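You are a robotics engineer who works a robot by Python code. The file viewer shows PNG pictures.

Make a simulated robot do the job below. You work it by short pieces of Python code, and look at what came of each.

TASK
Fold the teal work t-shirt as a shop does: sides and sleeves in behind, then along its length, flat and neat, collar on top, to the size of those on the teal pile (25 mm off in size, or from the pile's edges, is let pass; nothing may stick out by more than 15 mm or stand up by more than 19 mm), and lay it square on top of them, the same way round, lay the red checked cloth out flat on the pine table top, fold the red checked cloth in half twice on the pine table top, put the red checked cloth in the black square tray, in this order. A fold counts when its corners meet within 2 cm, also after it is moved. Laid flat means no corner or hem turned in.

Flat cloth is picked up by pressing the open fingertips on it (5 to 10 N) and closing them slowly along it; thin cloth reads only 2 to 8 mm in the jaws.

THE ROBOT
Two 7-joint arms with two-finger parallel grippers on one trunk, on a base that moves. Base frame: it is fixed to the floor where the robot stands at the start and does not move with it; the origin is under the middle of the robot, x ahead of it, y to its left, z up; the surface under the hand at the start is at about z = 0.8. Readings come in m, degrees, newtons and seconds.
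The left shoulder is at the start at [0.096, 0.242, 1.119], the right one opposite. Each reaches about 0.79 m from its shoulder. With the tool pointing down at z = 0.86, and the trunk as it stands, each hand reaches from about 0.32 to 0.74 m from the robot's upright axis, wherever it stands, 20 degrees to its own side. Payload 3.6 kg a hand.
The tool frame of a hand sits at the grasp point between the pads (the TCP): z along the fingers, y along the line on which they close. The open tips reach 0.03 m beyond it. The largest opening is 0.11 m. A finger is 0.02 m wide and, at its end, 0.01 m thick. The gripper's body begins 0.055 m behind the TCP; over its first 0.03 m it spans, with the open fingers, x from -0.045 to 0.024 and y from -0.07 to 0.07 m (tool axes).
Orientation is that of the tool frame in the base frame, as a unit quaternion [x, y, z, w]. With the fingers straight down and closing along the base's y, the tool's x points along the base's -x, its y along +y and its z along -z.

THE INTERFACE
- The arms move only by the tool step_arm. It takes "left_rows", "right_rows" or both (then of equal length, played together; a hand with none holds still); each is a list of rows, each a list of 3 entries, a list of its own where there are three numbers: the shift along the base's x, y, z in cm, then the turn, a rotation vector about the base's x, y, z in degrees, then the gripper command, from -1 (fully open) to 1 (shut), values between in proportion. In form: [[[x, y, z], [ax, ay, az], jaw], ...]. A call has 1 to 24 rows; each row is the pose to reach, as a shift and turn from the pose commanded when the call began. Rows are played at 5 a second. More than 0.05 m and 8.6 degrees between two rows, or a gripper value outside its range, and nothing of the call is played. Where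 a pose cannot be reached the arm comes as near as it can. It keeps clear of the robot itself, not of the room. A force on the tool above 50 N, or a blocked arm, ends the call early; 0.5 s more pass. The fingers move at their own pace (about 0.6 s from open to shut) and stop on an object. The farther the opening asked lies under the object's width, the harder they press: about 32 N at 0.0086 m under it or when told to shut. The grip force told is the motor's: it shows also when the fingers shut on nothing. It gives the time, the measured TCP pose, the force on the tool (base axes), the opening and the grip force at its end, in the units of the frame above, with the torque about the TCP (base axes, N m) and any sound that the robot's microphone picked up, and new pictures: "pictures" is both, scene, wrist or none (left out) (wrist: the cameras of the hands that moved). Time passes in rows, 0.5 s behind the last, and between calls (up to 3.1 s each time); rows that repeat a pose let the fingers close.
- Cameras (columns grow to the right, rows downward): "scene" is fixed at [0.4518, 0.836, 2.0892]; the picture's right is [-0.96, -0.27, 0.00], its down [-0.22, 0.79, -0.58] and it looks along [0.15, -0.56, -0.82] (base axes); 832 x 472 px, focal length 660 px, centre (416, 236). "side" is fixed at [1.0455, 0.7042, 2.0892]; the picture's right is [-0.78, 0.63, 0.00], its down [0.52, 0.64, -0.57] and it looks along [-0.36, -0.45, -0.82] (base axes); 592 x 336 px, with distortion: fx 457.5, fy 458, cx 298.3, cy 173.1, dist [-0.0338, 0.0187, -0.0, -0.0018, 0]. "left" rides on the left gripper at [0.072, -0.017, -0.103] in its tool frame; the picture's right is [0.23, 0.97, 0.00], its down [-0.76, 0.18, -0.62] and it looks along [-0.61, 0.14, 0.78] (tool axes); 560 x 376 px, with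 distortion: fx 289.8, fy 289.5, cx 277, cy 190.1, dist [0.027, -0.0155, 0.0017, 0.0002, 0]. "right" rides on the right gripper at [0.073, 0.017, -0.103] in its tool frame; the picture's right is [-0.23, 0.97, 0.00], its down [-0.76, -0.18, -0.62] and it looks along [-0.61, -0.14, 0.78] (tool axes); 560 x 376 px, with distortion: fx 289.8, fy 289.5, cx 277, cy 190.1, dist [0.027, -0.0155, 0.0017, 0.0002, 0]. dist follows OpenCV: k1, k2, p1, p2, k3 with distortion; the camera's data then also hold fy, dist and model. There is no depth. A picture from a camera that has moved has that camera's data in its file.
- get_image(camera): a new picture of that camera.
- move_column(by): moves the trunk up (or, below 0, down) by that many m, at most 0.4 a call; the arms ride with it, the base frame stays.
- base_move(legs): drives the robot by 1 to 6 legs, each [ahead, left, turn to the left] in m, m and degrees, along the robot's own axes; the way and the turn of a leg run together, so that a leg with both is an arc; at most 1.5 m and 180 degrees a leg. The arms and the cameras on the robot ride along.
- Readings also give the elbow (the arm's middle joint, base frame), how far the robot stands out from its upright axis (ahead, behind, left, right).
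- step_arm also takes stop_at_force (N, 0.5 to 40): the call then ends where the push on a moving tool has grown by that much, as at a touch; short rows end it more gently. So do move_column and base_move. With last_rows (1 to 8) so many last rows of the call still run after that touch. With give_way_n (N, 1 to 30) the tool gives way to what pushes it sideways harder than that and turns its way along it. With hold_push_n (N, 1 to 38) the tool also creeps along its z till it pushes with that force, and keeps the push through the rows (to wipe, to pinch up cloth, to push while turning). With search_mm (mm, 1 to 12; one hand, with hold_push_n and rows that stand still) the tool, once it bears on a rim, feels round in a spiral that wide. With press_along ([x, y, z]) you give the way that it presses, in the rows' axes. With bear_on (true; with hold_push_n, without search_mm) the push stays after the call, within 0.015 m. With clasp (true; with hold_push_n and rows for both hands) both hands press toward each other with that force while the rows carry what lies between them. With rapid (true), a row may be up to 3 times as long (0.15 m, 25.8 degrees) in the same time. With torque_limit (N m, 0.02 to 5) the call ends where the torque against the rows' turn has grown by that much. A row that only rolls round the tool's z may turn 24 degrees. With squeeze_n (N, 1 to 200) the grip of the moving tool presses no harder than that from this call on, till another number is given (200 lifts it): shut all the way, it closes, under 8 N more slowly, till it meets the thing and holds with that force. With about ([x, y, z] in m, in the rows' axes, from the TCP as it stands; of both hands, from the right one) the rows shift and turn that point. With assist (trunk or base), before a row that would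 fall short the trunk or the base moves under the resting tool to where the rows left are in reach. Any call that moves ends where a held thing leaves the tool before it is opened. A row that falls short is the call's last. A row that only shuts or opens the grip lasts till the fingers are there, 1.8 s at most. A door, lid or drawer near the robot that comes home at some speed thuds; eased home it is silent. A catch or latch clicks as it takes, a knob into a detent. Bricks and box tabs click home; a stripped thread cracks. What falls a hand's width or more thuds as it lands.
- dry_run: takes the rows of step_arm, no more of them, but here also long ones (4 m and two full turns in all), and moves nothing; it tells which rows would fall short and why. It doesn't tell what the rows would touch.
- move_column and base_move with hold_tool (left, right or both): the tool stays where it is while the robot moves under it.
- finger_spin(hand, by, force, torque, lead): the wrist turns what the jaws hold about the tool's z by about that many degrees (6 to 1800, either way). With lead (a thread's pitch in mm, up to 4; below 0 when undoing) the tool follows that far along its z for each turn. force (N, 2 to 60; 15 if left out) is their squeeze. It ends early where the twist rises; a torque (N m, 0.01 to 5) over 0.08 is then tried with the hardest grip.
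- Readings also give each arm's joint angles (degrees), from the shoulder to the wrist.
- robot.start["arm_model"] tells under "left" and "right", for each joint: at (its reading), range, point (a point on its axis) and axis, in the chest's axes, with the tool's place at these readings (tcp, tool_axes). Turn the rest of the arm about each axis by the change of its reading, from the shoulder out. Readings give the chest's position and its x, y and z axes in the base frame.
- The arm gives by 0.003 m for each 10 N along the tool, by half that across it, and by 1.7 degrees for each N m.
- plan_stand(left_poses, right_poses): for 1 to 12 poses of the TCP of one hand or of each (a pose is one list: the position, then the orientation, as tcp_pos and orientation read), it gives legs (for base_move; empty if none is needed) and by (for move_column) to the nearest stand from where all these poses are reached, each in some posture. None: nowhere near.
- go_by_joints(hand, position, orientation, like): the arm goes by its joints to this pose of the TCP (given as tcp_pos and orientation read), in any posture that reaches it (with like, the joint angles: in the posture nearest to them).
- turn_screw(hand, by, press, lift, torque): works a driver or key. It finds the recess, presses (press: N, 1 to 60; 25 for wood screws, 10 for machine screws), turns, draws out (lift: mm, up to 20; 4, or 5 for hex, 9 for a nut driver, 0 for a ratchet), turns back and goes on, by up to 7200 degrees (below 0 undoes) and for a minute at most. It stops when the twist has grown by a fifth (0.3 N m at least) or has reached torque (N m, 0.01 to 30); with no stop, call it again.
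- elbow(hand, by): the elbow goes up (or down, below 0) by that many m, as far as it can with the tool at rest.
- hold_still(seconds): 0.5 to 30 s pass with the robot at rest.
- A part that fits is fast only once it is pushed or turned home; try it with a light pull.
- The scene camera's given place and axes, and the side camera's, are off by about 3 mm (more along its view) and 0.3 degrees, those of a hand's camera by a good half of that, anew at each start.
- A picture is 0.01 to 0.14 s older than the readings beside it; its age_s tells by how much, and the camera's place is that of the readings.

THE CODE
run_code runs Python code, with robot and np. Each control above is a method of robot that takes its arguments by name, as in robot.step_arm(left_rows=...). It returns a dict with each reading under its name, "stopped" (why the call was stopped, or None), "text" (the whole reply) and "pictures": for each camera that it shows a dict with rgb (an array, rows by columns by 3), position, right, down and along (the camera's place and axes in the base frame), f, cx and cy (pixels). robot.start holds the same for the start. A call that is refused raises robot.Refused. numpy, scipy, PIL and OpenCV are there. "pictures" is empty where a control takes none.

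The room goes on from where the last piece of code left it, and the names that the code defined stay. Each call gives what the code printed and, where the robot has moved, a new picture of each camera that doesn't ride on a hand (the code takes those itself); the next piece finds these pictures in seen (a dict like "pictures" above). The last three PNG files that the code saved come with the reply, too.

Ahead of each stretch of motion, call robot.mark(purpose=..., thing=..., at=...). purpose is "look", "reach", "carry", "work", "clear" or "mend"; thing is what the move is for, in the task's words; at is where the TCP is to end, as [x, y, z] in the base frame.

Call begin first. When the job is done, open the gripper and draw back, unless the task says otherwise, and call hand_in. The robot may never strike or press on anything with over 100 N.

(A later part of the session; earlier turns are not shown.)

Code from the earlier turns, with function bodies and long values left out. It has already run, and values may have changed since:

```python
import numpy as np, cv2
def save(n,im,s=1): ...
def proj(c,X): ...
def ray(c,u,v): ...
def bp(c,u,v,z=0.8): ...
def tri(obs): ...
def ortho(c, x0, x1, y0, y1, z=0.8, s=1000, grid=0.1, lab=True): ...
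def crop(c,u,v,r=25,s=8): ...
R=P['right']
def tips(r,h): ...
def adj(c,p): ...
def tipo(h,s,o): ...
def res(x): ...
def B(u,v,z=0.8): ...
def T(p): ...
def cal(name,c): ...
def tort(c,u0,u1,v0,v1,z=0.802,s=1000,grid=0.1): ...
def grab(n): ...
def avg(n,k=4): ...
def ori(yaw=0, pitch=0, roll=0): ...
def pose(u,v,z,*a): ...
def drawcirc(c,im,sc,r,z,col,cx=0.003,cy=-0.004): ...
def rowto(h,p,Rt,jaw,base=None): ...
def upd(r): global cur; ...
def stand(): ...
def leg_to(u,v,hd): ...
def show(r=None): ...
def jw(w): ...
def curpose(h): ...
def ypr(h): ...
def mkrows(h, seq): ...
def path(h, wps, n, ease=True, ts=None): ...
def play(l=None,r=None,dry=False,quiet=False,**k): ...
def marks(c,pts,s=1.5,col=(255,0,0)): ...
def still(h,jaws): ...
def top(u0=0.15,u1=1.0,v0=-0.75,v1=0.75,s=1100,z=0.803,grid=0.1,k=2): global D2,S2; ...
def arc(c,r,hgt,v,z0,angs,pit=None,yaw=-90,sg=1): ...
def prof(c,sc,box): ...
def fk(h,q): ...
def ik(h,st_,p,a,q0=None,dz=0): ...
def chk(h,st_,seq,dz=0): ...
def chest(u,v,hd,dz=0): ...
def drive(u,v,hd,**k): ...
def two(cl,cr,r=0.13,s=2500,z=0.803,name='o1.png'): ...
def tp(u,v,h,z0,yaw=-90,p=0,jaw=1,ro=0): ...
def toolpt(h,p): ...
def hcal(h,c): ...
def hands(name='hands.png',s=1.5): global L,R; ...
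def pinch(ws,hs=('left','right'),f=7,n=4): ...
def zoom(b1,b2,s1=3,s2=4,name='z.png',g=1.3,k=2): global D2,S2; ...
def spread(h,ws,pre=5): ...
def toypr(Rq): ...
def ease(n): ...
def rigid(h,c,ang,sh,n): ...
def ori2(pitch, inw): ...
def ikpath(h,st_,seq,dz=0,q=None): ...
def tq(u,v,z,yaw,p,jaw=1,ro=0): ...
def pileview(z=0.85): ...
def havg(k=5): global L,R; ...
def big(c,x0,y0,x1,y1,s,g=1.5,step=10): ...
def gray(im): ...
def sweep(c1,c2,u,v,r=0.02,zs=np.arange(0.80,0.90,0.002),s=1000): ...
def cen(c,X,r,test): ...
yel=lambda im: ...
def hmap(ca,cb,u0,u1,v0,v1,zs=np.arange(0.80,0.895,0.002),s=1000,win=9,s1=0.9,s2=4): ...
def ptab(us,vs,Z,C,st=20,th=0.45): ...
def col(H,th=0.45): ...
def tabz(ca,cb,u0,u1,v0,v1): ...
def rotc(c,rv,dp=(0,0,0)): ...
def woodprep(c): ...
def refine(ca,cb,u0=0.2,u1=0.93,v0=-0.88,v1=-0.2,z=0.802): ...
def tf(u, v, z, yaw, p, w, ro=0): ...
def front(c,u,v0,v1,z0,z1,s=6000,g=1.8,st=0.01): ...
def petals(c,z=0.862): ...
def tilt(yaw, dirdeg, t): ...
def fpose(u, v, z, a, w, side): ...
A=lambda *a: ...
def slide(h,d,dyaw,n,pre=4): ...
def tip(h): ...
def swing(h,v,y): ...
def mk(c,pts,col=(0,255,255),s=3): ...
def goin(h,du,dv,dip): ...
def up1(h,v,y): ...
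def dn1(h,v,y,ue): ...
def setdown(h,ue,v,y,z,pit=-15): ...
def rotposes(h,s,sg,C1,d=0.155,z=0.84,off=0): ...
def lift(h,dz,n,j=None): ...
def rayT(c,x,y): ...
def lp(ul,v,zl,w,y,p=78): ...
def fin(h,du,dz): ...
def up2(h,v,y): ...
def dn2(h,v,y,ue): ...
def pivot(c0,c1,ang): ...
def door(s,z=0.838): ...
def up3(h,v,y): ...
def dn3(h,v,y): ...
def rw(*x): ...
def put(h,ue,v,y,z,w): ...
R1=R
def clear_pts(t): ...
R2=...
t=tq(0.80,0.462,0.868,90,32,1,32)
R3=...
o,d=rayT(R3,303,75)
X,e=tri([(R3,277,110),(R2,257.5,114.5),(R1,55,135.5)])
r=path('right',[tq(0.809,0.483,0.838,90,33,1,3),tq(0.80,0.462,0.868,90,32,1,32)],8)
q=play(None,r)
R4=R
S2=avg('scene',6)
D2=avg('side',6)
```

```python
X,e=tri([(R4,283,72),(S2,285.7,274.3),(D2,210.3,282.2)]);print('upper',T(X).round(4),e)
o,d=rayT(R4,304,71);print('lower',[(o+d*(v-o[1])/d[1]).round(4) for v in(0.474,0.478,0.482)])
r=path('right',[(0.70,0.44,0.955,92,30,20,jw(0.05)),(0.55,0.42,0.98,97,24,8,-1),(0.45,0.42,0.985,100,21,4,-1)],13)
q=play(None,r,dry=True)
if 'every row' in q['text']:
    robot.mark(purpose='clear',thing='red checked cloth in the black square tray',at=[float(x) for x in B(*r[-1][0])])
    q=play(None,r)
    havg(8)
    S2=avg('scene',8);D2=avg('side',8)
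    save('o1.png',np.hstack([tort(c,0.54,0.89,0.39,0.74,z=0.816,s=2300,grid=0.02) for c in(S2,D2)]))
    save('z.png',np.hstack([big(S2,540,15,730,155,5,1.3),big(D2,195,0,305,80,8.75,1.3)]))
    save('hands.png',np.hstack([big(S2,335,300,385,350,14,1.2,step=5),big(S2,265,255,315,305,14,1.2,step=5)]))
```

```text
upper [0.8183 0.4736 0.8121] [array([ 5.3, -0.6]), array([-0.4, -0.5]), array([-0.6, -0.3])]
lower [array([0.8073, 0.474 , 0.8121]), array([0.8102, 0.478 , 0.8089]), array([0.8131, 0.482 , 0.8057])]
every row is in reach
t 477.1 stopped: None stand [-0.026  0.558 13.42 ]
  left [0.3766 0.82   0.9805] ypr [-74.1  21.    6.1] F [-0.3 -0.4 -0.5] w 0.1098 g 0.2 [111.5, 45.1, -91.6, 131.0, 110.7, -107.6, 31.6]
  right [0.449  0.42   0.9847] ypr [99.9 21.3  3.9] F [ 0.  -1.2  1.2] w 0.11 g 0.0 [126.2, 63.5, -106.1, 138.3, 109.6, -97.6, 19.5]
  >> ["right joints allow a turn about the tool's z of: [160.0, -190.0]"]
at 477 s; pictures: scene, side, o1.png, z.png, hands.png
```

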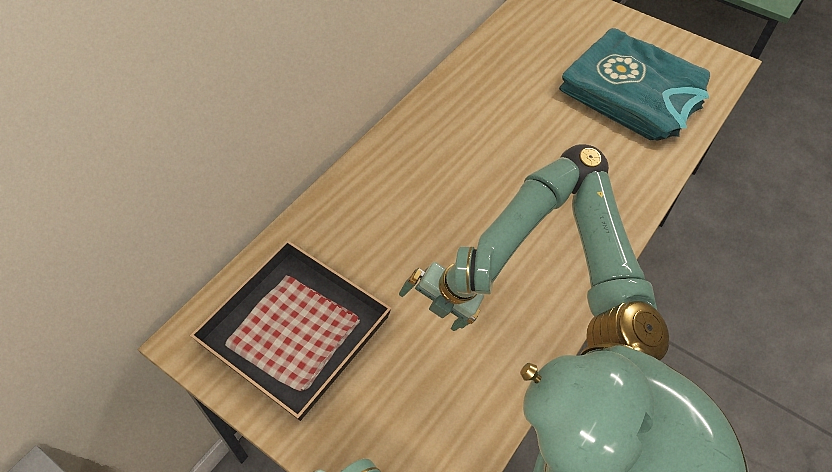

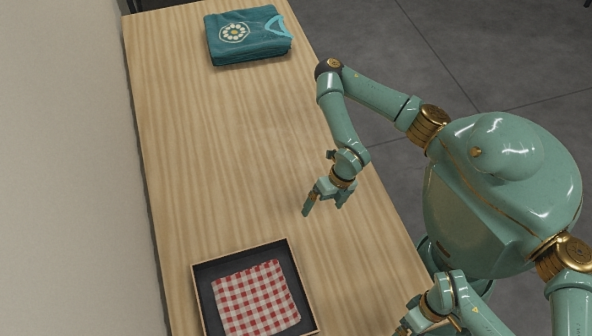

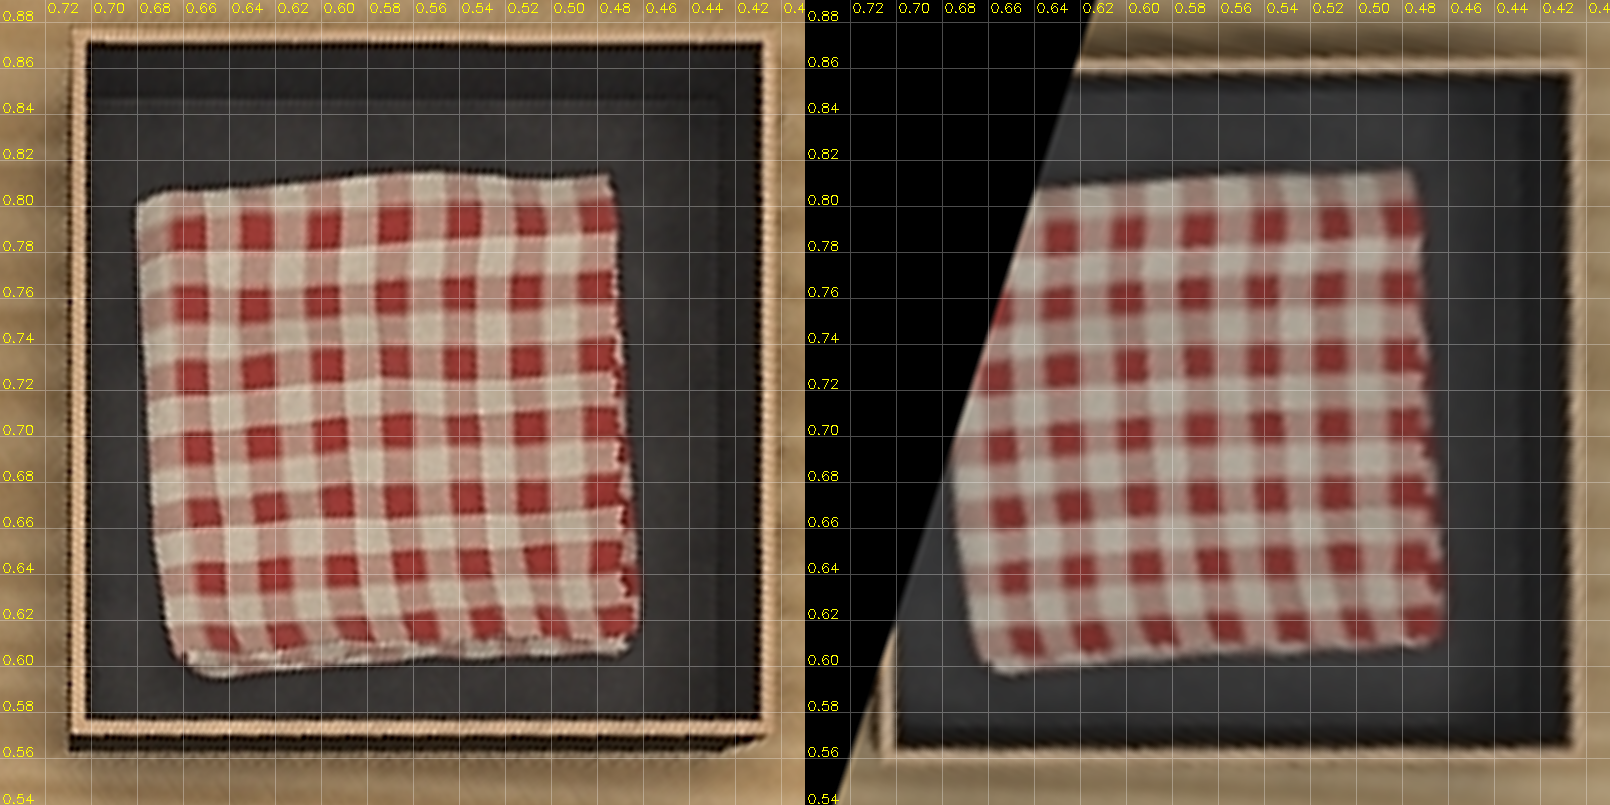

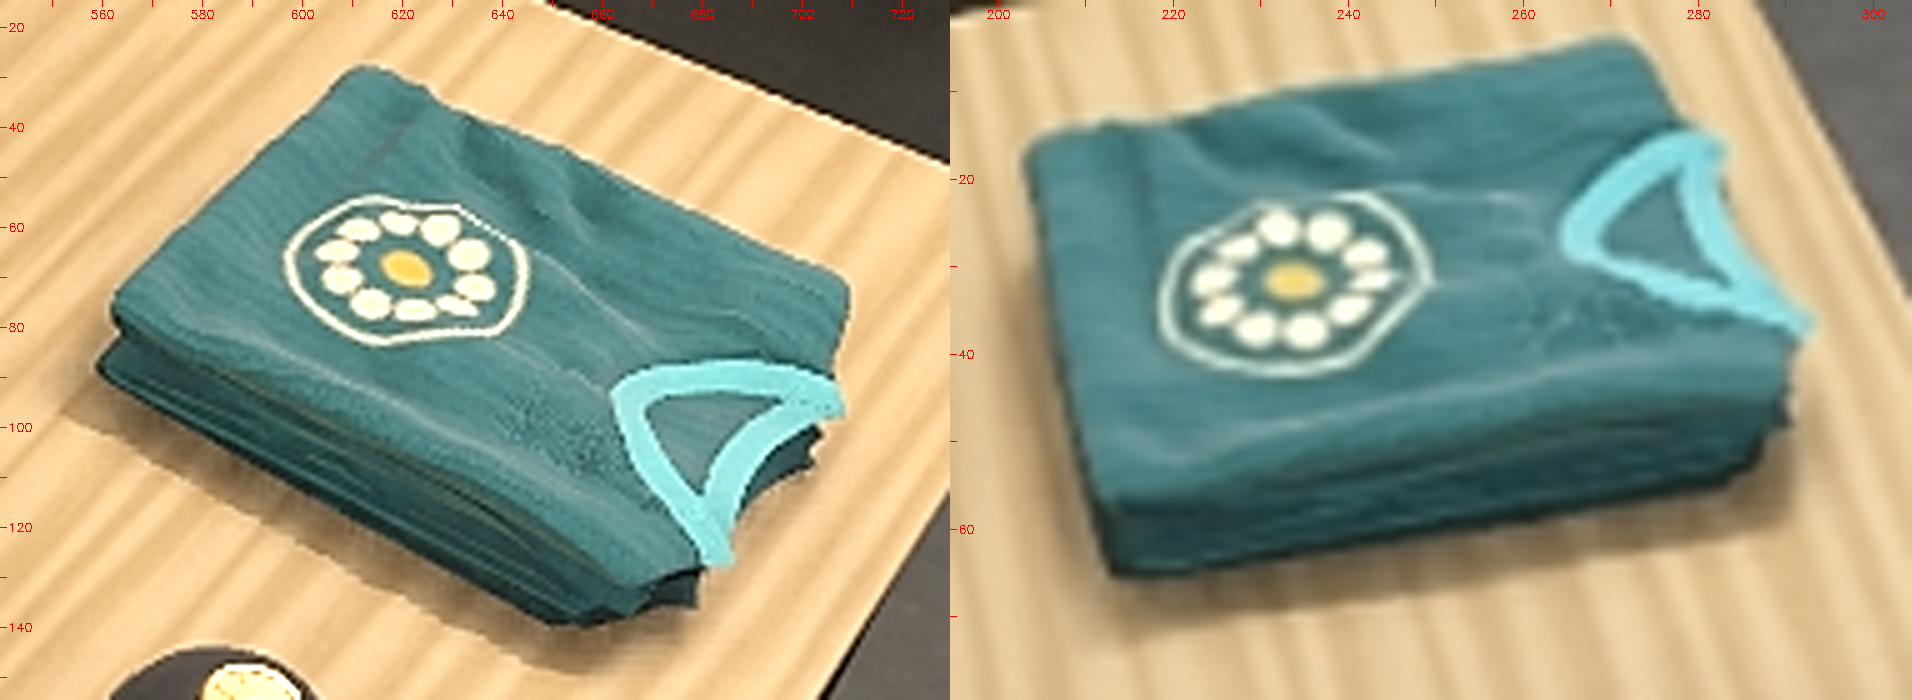

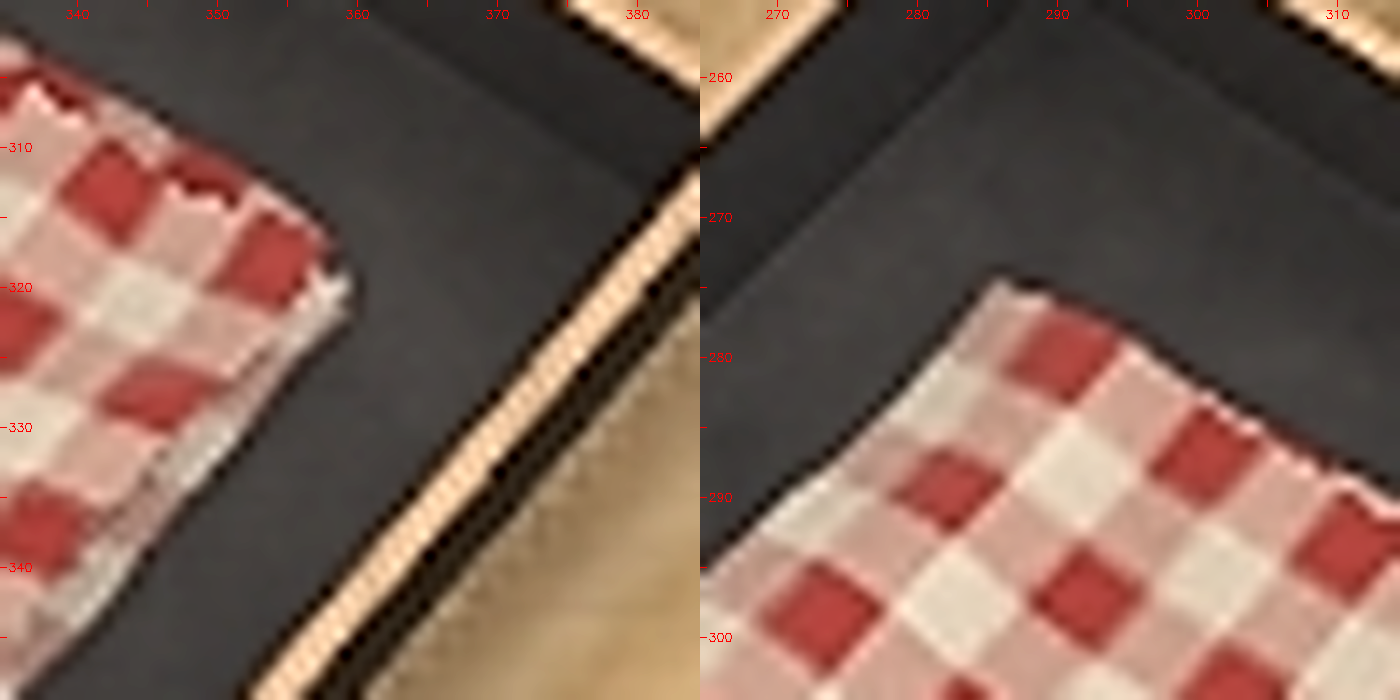

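Request:
hand_in()

```text
Handed in.
```

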